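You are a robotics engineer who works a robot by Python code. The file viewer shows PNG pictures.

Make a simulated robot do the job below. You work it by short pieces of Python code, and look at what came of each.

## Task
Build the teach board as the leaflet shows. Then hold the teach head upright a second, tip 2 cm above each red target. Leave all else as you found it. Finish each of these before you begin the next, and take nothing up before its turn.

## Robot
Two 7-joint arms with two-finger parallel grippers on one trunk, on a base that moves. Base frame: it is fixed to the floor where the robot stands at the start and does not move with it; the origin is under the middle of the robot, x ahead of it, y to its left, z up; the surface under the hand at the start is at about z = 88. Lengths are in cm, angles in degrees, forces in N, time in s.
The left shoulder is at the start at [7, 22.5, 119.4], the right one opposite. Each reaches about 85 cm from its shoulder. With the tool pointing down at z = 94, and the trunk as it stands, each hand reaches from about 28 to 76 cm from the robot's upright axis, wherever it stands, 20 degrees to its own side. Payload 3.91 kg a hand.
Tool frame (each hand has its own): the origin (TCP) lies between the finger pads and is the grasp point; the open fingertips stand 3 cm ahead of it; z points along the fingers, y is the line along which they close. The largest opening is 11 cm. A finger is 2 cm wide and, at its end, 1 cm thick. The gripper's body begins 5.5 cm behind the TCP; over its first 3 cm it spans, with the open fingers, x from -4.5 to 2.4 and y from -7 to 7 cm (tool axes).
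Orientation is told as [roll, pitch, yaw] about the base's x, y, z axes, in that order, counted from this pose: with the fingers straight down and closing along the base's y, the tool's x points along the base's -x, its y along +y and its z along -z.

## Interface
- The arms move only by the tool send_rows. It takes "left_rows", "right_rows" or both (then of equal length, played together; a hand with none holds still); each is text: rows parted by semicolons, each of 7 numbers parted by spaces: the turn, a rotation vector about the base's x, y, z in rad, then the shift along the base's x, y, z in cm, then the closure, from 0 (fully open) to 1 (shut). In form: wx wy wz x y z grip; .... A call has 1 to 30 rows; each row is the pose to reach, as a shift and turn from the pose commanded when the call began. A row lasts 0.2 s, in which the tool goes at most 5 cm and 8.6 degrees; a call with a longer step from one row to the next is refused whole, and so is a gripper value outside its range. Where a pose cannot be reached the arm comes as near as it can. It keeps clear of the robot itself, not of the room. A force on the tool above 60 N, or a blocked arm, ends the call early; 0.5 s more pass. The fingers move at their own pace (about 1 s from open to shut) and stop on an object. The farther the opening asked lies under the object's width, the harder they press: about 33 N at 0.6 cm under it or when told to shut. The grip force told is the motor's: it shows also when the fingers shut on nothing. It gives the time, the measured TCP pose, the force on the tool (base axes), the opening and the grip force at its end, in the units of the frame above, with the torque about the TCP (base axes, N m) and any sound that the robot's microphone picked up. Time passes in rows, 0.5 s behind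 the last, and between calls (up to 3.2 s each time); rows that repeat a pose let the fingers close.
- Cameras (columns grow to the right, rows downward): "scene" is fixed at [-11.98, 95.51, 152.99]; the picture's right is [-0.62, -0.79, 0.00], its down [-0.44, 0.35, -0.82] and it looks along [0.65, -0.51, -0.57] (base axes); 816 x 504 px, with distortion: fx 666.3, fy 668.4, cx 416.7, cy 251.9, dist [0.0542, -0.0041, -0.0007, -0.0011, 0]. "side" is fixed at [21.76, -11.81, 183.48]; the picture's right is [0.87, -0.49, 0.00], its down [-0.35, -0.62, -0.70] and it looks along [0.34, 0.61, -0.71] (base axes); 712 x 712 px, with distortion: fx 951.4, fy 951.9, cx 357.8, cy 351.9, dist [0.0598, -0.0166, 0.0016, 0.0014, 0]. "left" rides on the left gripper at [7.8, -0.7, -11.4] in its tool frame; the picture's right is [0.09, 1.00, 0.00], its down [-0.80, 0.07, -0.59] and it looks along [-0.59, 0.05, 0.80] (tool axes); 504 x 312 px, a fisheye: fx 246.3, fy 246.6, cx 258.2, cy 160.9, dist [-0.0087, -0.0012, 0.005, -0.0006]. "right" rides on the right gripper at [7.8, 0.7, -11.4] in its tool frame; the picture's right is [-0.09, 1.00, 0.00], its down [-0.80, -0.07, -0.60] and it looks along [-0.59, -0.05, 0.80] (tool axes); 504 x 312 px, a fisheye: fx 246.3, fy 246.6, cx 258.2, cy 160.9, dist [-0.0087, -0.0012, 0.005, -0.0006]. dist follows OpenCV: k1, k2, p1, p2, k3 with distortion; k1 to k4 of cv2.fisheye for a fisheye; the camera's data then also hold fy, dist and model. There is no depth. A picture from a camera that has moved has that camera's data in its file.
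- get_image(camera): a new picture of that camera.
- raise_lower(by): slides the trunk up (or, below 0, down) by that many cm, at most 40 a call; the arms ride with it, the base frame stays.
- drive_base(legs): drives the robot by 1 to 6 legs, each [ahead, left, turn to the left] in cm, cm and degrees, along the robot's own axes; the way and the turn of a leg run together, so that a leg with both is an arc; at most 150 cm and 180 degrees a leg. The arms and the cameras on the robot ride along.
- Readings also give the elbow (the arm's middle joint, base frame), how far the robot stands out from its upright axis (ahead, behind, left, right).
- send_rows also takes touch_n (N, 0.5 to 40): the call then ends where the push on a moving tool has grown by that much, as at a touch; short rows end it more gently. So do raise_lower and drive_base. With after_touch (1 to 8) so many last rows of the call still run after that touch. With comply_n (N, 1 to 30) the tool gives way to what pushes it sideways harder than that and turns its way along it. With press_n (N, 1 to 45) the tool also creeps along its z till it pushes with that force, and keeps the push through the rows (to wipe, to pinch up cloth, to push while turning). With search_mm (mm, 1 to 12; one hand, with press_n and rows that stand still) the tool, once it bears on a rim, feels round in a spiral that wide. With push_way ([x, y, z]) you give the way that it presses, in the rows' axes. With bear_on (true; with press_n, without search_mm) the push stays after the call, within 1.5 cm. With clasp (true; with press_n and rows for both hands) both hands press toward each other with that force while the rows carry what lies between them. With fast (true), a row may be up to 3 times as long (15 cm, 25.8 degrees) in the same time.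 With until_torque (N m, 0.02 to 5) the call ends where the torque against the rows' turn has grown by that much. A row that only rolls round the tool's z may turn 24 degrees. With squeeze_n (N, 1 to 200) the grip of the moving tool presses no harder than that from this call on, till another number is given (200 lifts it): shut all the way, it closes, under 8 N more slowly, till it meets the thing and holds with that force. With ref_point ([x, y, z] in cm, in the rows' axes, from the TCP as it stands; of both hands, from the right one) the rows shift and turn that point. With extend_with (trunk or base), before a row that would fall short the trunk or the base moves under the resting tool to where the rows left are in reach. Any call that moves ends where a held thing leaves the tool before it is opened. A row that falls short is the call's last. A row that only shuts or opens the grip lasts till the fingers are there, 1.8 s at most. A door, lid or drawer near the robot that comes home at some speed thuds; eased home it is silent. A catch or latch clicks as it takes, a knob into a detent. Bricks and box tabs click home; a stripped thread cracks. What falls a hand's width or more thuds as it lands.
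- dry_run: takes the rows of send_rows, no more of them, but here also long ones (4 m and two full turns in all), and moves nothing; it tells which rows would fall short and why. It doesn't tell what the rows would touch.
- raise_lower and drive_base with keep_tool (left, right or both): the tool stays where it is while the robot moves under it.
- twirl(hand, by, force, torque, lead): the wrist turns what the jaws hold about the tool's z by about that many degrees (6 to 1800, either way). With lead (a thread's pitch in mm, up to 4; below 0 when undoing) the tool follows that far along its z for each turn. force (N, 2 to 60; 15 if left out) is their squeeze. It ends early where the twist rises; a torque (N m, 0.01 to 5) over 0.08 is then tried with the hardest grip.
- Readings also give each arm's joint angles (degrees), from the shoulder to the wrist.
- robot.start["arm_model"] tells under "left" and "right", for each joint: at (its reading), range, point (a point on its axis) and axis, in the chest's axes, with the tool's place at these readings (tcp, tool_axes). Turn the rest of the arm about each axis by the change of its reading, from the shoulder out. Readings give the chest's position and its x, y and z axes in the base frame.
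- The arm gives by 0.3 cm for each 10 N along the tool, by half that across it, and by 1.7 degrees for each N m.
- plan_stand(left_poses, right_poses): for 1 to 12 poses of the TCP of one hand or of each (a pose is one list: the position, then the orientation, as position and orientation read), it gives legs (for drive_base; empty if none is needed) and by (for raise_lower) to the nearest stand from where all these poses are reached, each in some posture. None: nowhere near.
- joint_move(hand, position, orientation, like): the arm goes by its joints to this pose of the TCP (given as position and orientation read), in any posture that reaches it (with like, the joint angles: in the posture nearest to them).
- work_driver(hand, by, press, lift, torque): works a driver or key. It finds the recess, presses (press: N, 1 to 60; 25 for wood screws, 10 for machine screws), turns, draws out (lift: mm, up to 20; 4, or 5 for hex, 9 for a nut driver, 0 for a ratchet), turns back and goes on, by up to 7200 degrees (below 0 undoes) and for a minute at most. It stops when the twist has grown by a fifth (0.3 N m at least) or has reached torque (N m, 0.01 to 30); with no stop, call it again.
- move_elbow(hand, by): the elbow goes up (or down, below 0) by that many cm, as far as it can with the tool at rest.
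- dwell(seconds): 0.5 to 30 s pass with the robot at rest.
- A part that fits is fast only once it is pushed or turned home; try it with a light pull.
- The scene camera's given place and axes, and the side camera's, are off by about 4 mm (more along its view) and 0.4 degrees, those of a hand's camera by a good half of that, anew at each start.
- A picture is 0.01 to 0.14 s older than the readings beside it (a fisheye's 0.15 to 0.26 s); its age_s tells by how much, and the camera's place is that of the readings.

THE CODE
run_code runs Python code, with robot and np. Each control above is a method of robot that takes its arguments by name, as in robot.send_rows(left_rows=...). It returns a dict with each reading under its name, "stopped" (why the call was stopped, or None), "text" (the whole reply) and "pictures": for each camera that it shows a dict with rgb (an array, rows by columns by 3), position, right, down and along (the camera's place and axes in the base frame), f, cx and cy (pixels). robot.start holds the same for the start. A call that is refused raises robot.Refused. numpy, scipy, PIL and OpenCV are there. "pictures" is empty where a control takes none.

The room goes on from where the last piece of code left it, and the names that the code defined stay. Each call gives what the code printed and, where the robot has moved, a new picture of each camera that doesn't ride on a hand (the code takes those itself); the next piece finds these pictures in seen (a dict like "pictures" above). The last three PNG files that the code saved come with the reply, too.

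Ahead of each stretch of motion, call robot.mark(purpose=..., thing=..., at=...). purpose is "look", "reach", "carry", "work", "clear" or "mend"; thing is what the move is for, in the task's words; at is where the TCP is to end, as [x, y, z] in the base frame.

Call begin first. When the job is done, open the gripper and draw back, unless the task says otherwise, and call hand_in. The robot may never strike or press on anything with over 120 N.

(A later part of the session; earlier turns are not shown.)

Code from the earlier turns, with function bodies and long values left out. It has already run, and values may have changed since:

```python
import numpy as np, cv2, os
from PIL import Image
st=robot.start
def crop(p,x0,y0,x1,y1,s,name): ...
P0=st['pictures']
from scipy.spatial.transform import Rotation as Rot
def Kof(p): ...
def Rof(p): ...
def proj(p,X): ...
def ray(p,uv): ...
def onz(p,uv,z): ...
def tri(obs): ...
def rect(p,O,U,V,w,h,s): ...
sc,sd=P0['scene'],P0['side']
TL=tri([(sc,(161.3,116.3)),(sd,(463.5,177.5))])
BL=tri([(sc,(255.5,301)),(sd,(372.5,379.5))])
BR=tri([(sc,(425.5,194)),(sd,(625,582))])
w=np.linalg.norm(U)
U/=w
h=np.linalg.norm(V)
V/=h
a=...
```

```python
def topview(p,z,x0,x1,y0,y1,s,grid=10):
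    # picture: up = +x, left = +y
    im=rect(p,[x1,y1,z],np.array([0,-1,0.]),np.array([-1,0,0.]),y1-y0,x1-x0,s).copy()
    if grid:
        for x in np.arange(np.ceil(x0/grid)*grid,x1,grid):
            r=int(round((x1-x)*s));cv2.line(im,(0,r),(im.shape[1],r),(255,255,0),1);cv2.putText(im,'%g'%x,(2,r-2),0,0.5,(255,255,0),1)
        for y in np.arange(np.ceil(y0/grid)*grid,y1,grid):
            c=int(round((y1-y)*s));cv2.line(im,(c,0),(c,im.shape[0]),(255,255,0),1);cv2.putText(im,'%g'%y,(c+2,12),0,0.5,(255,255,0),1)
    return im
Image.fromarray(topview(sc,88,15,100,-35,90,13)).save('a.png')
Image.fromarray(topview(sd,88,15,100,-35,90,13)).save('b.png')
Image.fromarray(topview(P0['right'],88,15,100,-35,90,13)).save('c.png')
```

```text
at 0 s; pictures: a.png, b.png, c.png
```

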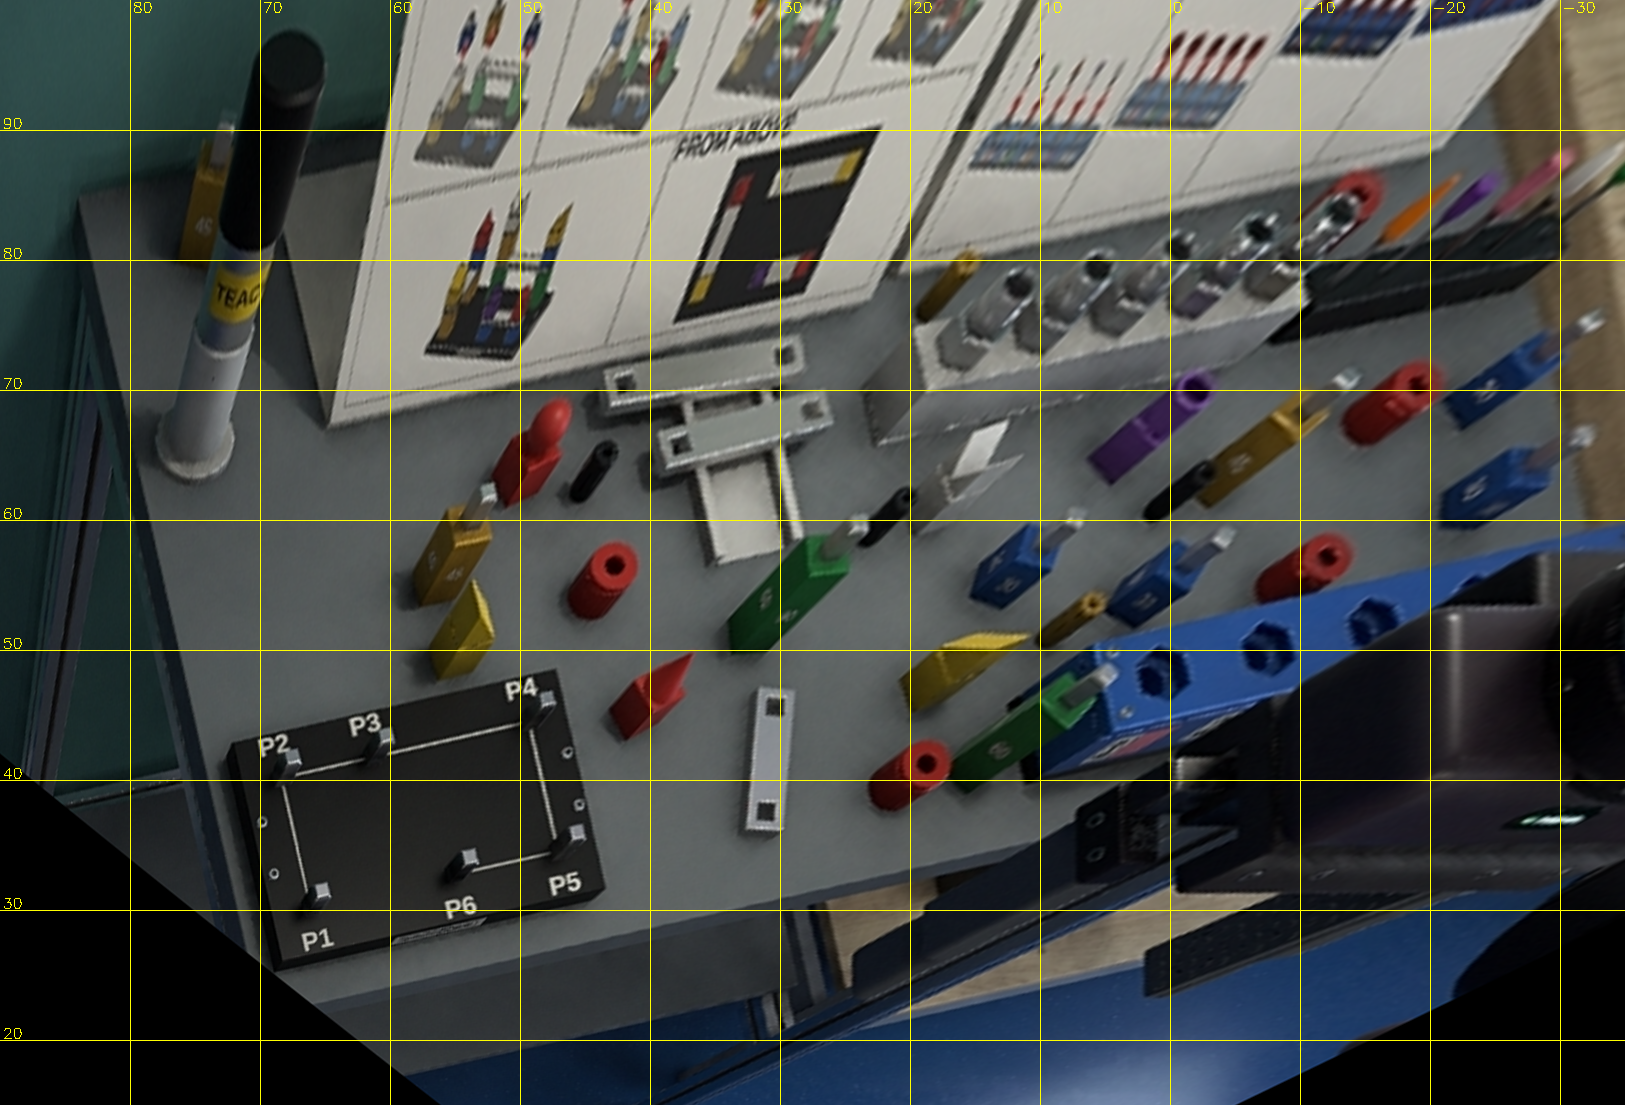

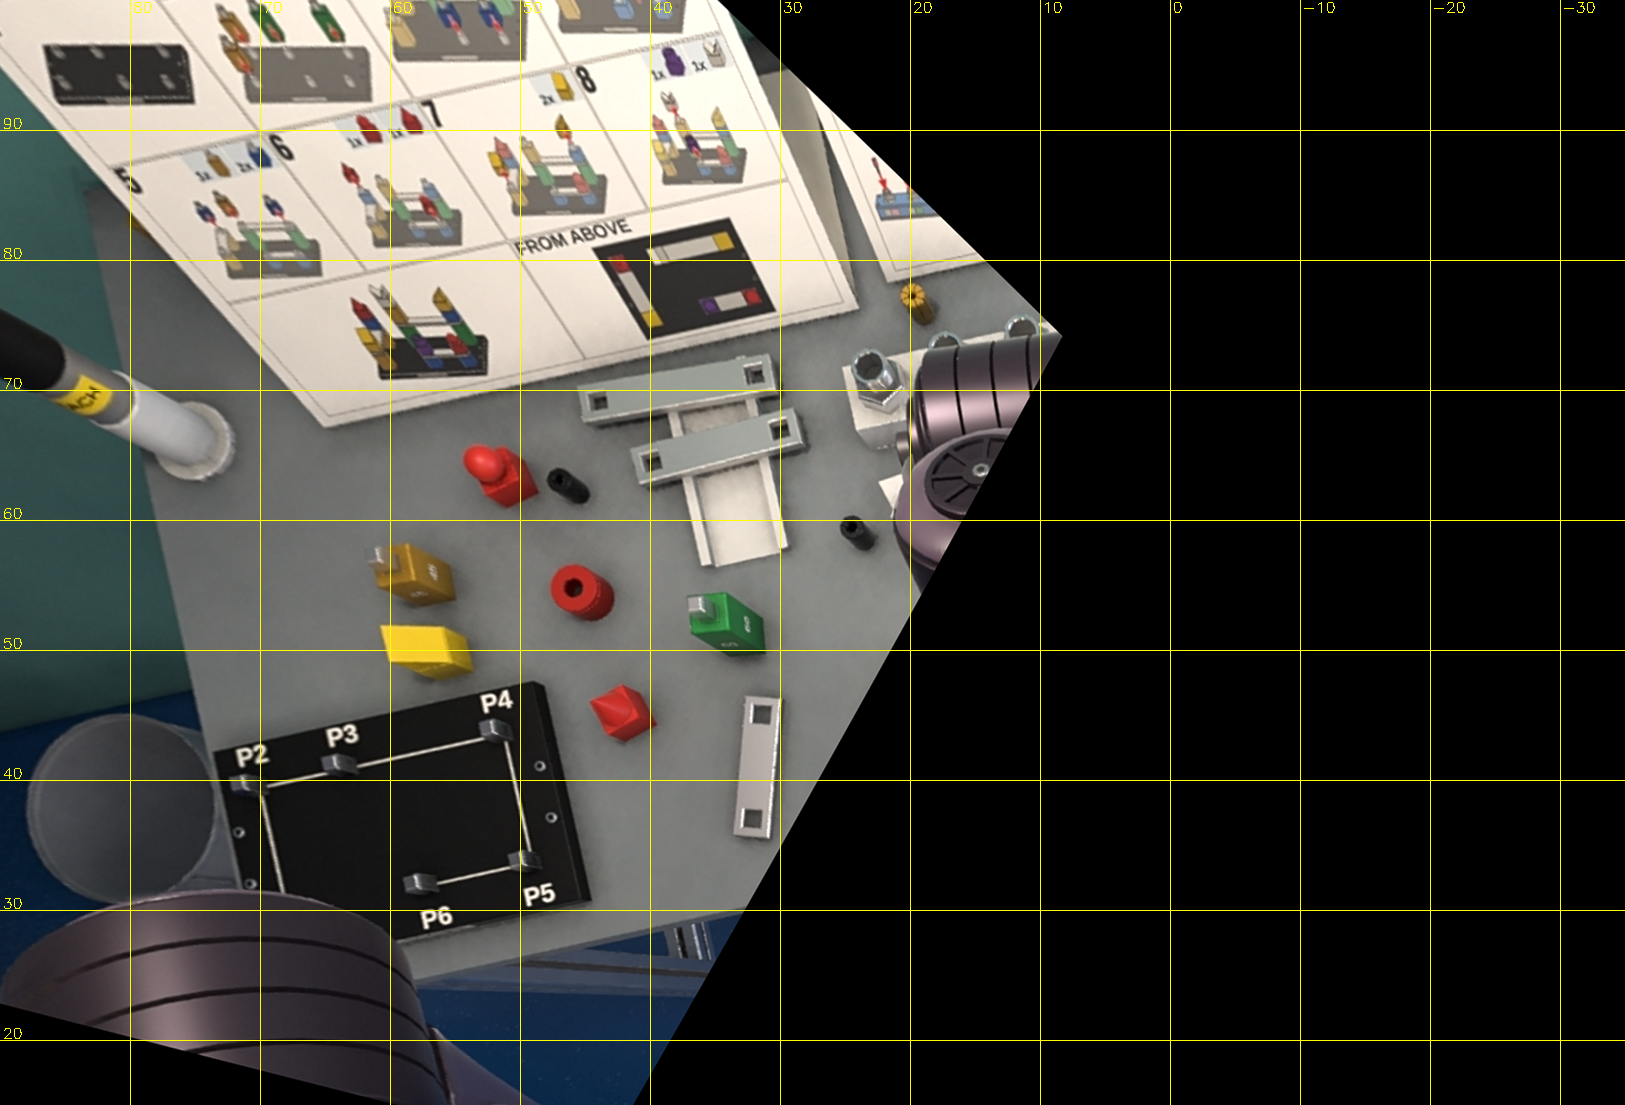

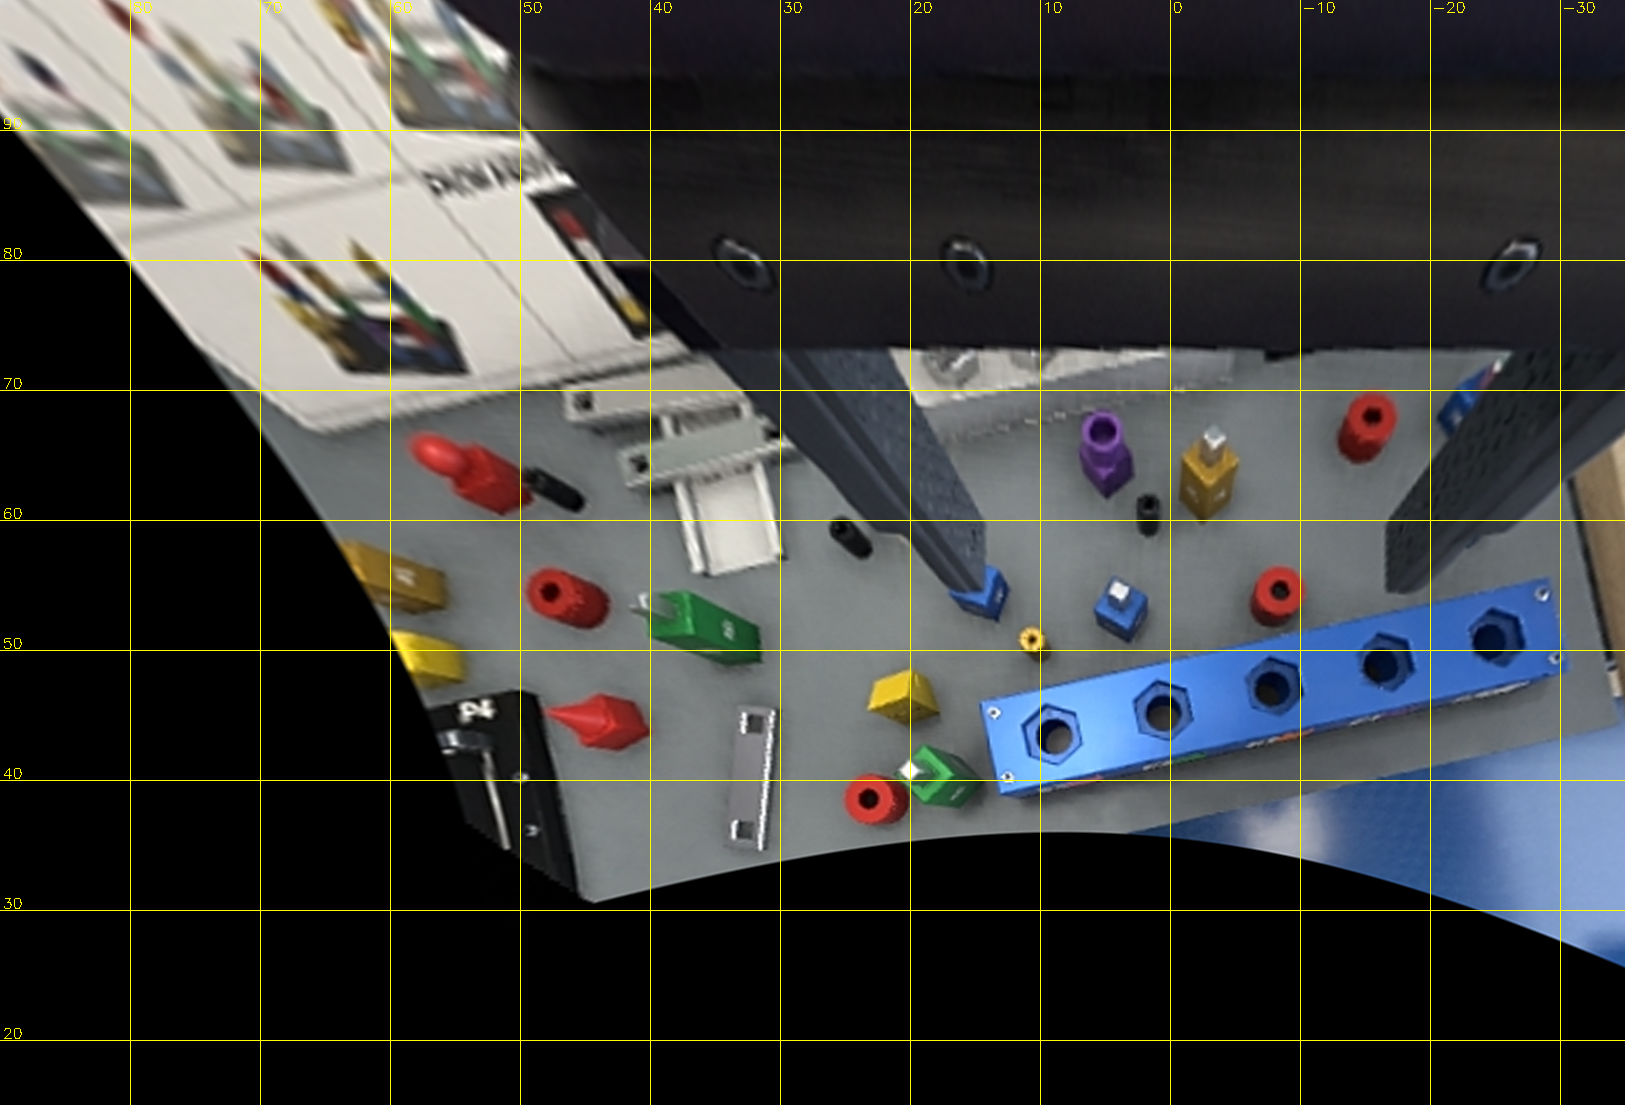

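```python
Image.fromarray(topview(P0['left'],0,-80,120,-80,220,5,20)).save('a.png')
Image.fromarray(topview(sc,0,-40,160,-100,160,5,20)).save('b.png')
Image.fromarray(P0['left']['rgb']).resize((504*3,312*3),Image.LANCZOS).save('c.png')
print(tri([(sd,(130,385)),(P0['left'],(411,131))]))
for uv in [(75,390),(186,380),(125,347),(135,425)]:
    print(onz(sd,uv,30))
import inspect
print([m for m in dir(robot) if not m.startswith('_')])
```

```text
(array([ 47.99416569, 137.93176317,  28.74605449]), [array([-0.2, -1.9]), array([-0.6, -0.5])])
[ 36.7667785  140.58488718  30.        ]
[ 58.83267619 131.54936873  30.        ]
[ 50.6612966  147.92193667  30.        ]
[ 44.63363588 124.71982356  30.        ]
['Refused', 'start']
at 0 s; pictures: a.png, b.png, c.png
```

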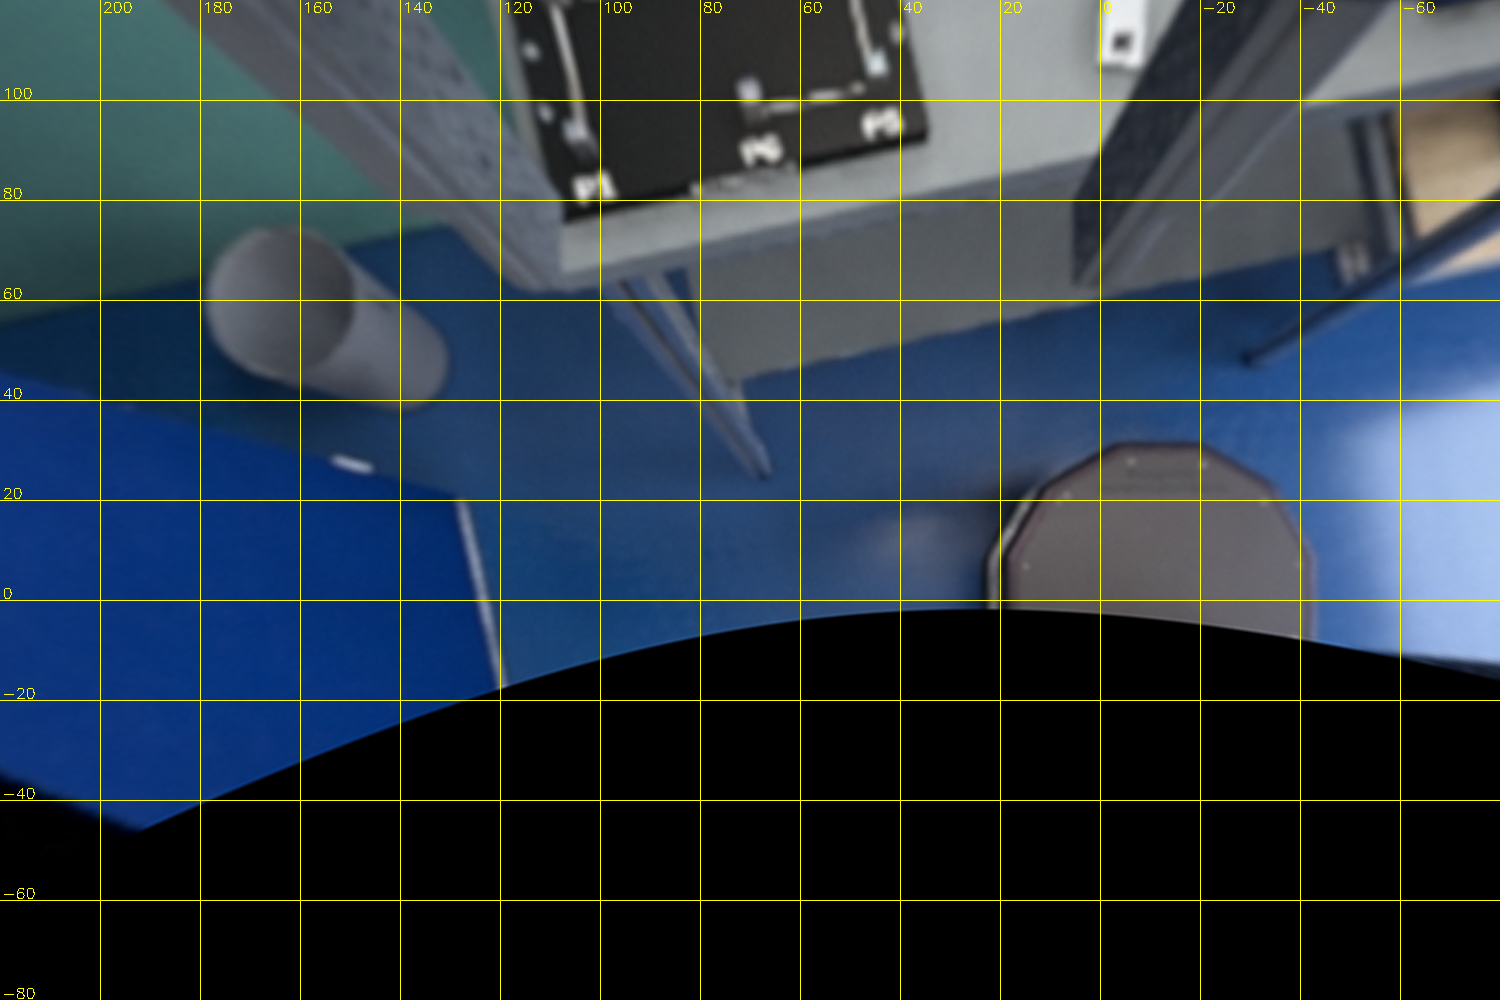

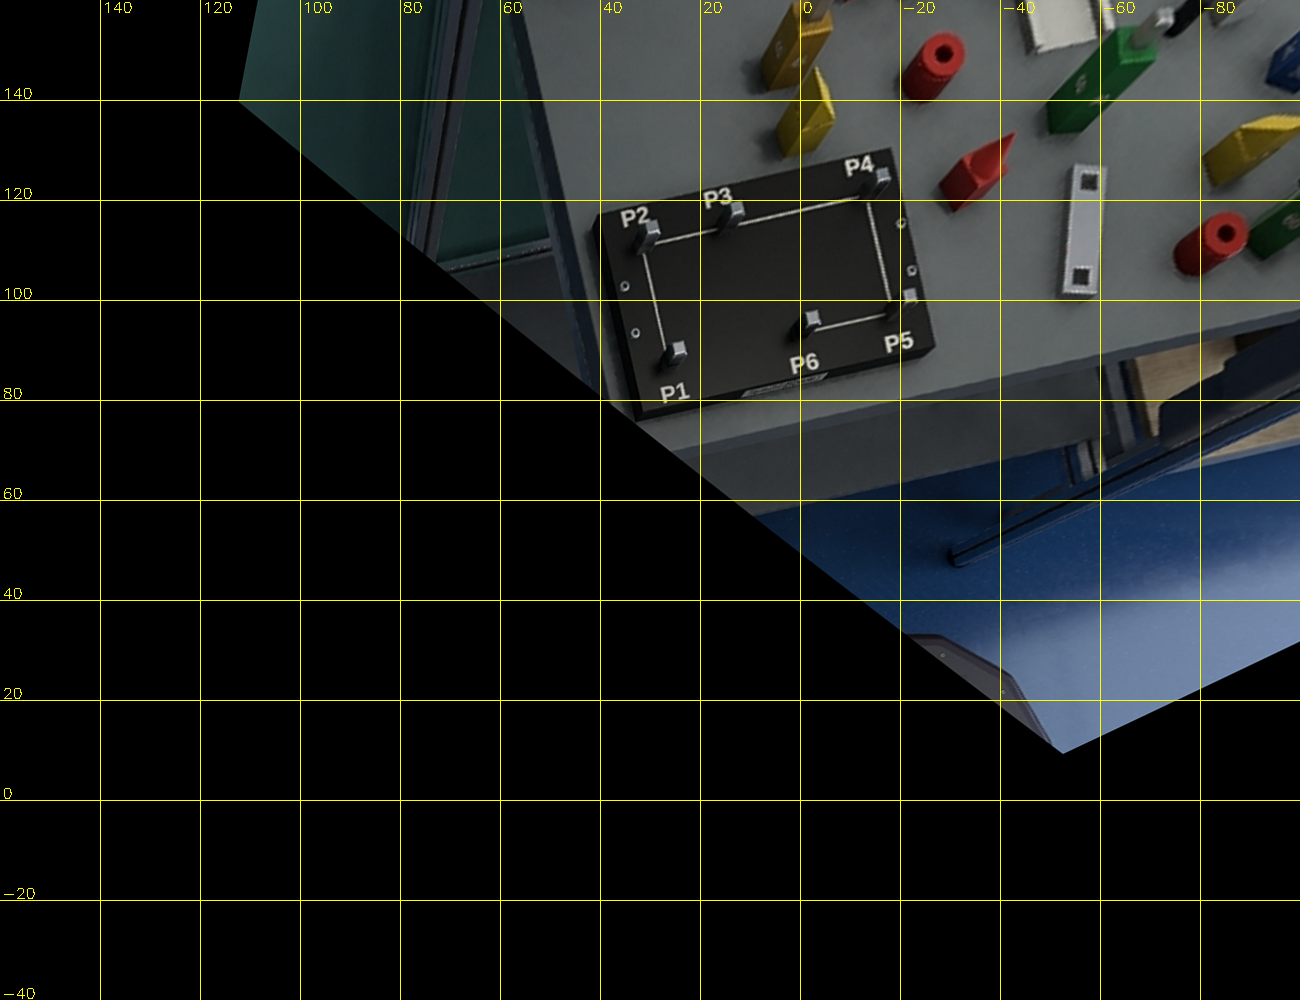

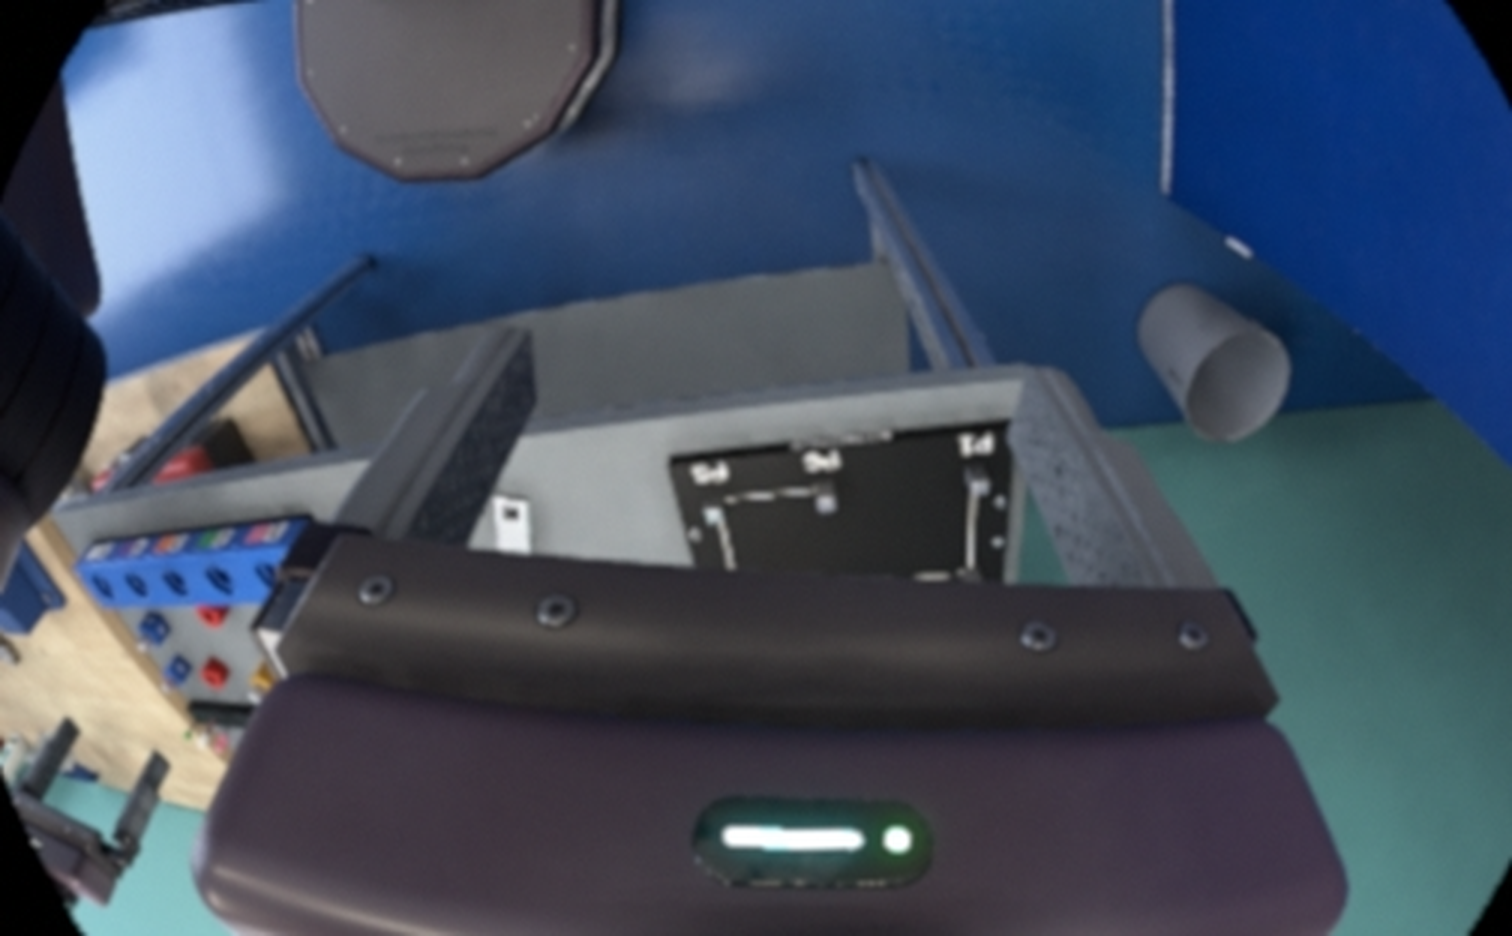

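```python
AM=st['arm_model']
R0=np.diag([-1.,1,-1])
def Rori(o): return Rot.from_euler('xyz',o,degrees=True).as_matrix()@R0
def oriR(R): return Rot.from_matrix(R@R0.T).as_euler('xyz',degrees=True)
def Rz(a):
    a=np.radians(a);return np.array([[np.cos(a),-np.sin(a),0],[np.sin(a),np.cos(a),0],[0,0,1.]])
def rod(ax,a):
    K=np.array([[0,-ax[2],ax[1]],[ax[2],0,-ax[0]],[-ax[1],ax[0],0]]);return np.eye(3)+np.sin(a)*K+(1-np.cos(a))*K@K
class Arm:
    def __init__(s,h):
        m=AM[h];s.q0=np.array(m['at']);s.rng=np.array(m['range']);s.pt=np.array(m['point']);s.ax=np.array(m['axis']);s.ax/=np.linalg.norm(s.ax,axis=1,keepdims=True)
        s.tcp=np.array(m['tcp']);s.R=np.array(m['tool_axes']).T
    def fk(s,q,full=False):
        R=np.eye(3);t=np.zeros(3);P=[];A=[]
        for i in range(7):
            P.append(R@s.pt[i]+t);A.append(R@s.ax[i])
            Ri=rod(s.ax[i],np.radians(q[i]-s.q0[i]));t=R@(s.pt[i]-Ri@s.pt[i])+t;R=R@Ri
        p=R@s.tcp+t
        if full: return p,R@s.R,np.array(P),np.array(A)
        return p,R@s.R
    def ik(s,p,R,q,it=60,margin=2,center=0.0):
        q=np.array(q,float);lo=s.rng[:,0]+margin;hi=s.rng[:,1]-margin;mid=s.rng.mean(1);hw=(s.rng[:,1]-s.rng[:,0])/2
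        for k in range(it):
            pp,RR,P,A=s.fk(q,True)
            e=np.r_[p-pp,20*Rot.from_matrix(R@RR.T).as_rotvec()]
            J=np.vstack([np.cross(A,pp-P).T,20*A.T])
            free=np.ones(7,bool)
            for _ in range(3):
                Jf=J*free;Ji=Jf.T@np.linalg.inv(Jf@Jf.T+1.0*np.eye(6));dq=Ji@e
                if center and k<it-8: dq+=(np.eye(7)-Ji@Jf)@(-center*((q-mid)/hw)**5*free)
                bad=((q<=lo+1e-6)&(dq<0))|((q>=hi-1e-6)&(dq>0))
                if not (bad&free).any():break
                free&=~bad
            m=np.abs(dq).max()
            if m>0.35:dq*=0.35/m
            q=np.clip(q+np.degrees(dq),lo,hi)
            if not center and np.linalg.norm(e)<0.02:break
        pp,RR=s.fk(q);e=np.r_[p-pp,20*Rot.from_matrix(R@RR.T).as_rotvec()]
        return q,np.linalg.norm(e)
ARM={h:Arm(h) for h in('left','right')}
for h in ARM:
    a=ARM[h];print(h,np.linalg.norm(a.pt[3]-a.pt[1]),np.linalg.norm(a.pt[5]-a.pt[3]),np.linalg.norm(a.tcp-a.pt[5]))
    q=np.zeros(7);q[3]=2;print(a.fk(q,True))
TH=12.3
def uv2xy(u,v): return (Rz(TH)@np.array([u,v,0.]))[:2]
def xy2uv(x,y): return (Rz(-TH)@np.array([x,y,0.]))[:2]
r=robot.plan_stand(left_poses=[[80.8,74.7,93,0,0,12]]);print(r['text'])
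r=robot.plan_stand(right_poses=[[68.5,-22.7,92,0,0,0],[33.6,48,94,0,0,12]]);print(r['text'])
r=robot.plan_stand(left_poses=[[55,56,93,0,0,12],[39,69,94,0,0,12],[40.5,16.3,94,0,0,-45],[70,37,92,0,0,-78]]);print(r['text'])
```

```text
left 30.060919812939854 33.09565077166484 19.00015263096589
(array([  8.82645943,  22.44676428, -84.94947849]), array([[-9.99306755e-01, -6.17578261e-05,  3.73933448e-02],
       [ 8.14554148e-05,  1.00000029e+00,  1.29596056e-03],
       [-3.73932285e-02,  1.29489892e-03, -9.99307039e-01]]), array([[ 6.70000000e+00,  1.53300000e+01,  6.00000000e-02],
       [ 6.70008695e+00,  2.23300005e+01,  6.96198914e-02],
       [ 6.72033389e+00,  2.23502152e+01, -8.92533878e+00],
       [ 8.77206350e+00,  2.23820705e+01, -2.99193091e+01],
       [ 7.83477263e+00,  2.24165146e+01, -5.84658115e+01],
       [ 8.11513514e+00,  2.24225256e+01, -6.59626616e+01],
       [ 8.31890088e+00,  2.24295190e+01, -7.14589267e+01]]), array([[ 0.00000000e+00, -9.99999020e-01, -1.39999863e-03],
       [ 9.99996893e-01,  2.01050474e-06,  2.49261611e-03],
       [-2.44334746e-03, -1.50957084e-03,  9.99995876e-01],
       [ 5.87691702e-05, -9.99998997e-01, -1.41481877e-03],
       [ 9.99303103e-01,  1.77569719e-05,  3.73270420e-02],
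       [ 7.45880017e-05, -9.99999060e-01, -1.36896567e-03],
       [-3.73930737e-02, -1.29595117e-03,  9.99299794e-01]]))
right 30.069654138350177 34.62454331828797 19.00015263096589
(array([  8.82981584, -22.55359756, -85.03805453]), array([[-9.99306250e-01,  1.49002983e-06,  3.74572381e-02],
       [ 4.35179149e-05,  1.00000060e+00,  1.30224016e-03],
       [-3.74569894e-02,  1.30360036e-03, -9.99306835e-01]]), array([[ 6.70000000e+00, -1.56700000e+01,  1.00000000e-02],
       [ 6.69992208e+00, -2.26700005e+01,  3.84195554e-04],
       [ 6.71953094e+00, -2.26524464e+01, -9.00569194e+00],
       [ 8.76909317e+00, -2.26241452e+01, -2.99973639e+01],
       [ 7.83171432e+00, -2.25886557e+01, -5.85535920e+01],
       [ 8.12023591e+00, -2.25744730e+01, -6.60511686e+01],
       [ 8.32814135e+00, -2.25682284e+01, -7.15472796e+01]]), array([[ 0.00000000e+00, -9.99999020e-01, -1.39999863e-03],
       [-9.99996823e-01, -3.86895673e-05, -2.52044793e-03],
       [ 2.50780357e-03,  1.35601260e-03, -9.99995936e-01],
       [ 1.12584560e-04, -9.99999125e-01, -1.31792488e-03],
       [-9.99297668e-01, -5.85101409e-05, -3.74722272e-02],
       [ 4.31492424e-05, -9.99999233e-01, -1.23790198e-03],
       [ 3.74568843e-02,  1.30222786e-03, -9.99297396e-01]]))
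legs: [[30.0, 22.5, 0.0]]
by: 0.0
legs: [[7.5, 22.5, 0.0], [0.0, 0.0, 30.0]]
by: 0.0
legs: [[15.0, 7.5, 0.0]]
by: 0.0
at 0 s; pictures: scene, side
```

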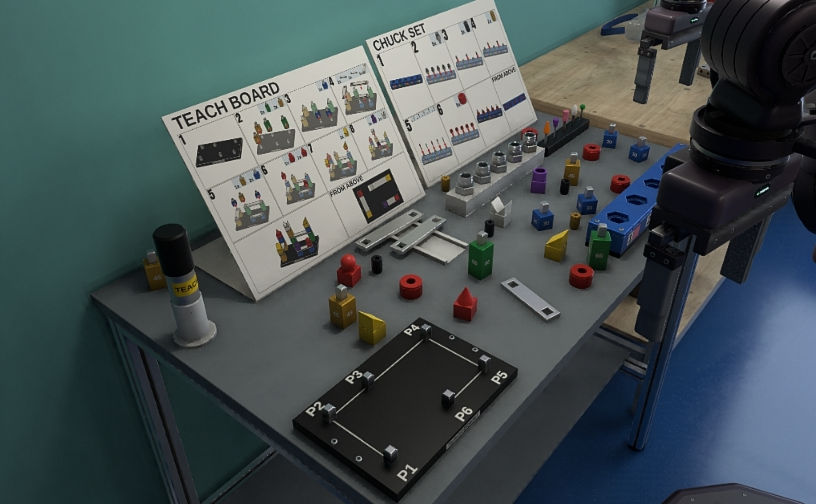

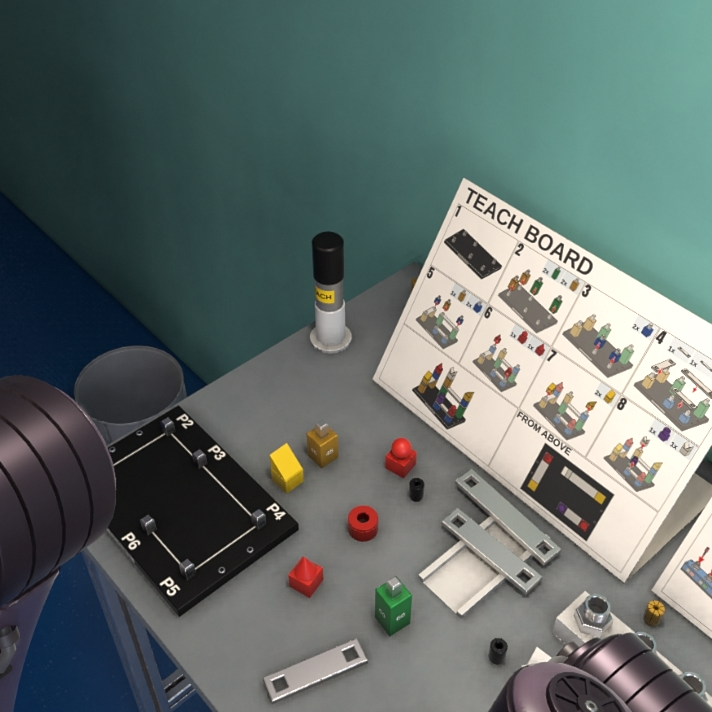

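```python
def patch(p,X,half,S=400,interp=cv2.INTER_CUBIC):
    c=proj(p,X);d=np.linalg.norm(np.array(X)-p['position']);hp=half*p['f']/d
    s=S/(2*hp);M=np.array([[s,0,S/2-s*c[0]],[0,s,S/2-s*c[1]]])
    return cv2.warpAffine(p['rgb'],M,(S,S),flags=interp),M
def tile(ims,n):
    ims=list(ims)
    while len(ims)%n: ims.append(np.zeros_like(ims[0]))
    return np.vstack([np.hstack(ims[i:i+n]) for i in range(0,len(ims),n)])
def gam(im,g=0.7): return (255*(im/255.)**g).astype(np.uint8)
G={'gA':(51.2,32.5,92),'oA':(55.2,56.6,91),'yA':(49.5,55.3,90.5),'cone':(44.9,41.3,90.5),'ball':(62.5,50.5,90.5),'P4':(43.3,50.2,90.3)}
Image.fromarray(gam(tile([patch(sd,X,5,480)[0] for X in G.values()],3))).save('a.png')
Image.fromarray(gam(tile([patch(sc,X,5,480)[0] for X in G.values()],3))).save('b.png')
G={'oC':(80.8,74.7,91),'V':(60.3,18.3,90.5),'yB':(46.7,19.3,90.5),'pur':(63.8,4.7,90.5)}
Image.fromarray(gam(tile([patch(sc,X,5,400)[0] for X in G.values()]+[patch(sd,(80.8,74.7,91),5,400)[0]]+[patch(P0['right'],X,5,400)[0] for X in list(G.values())[1:]],4))).save('c.png')
```

```text
at 0 s; pictures: a.png, b.png, c.png
```

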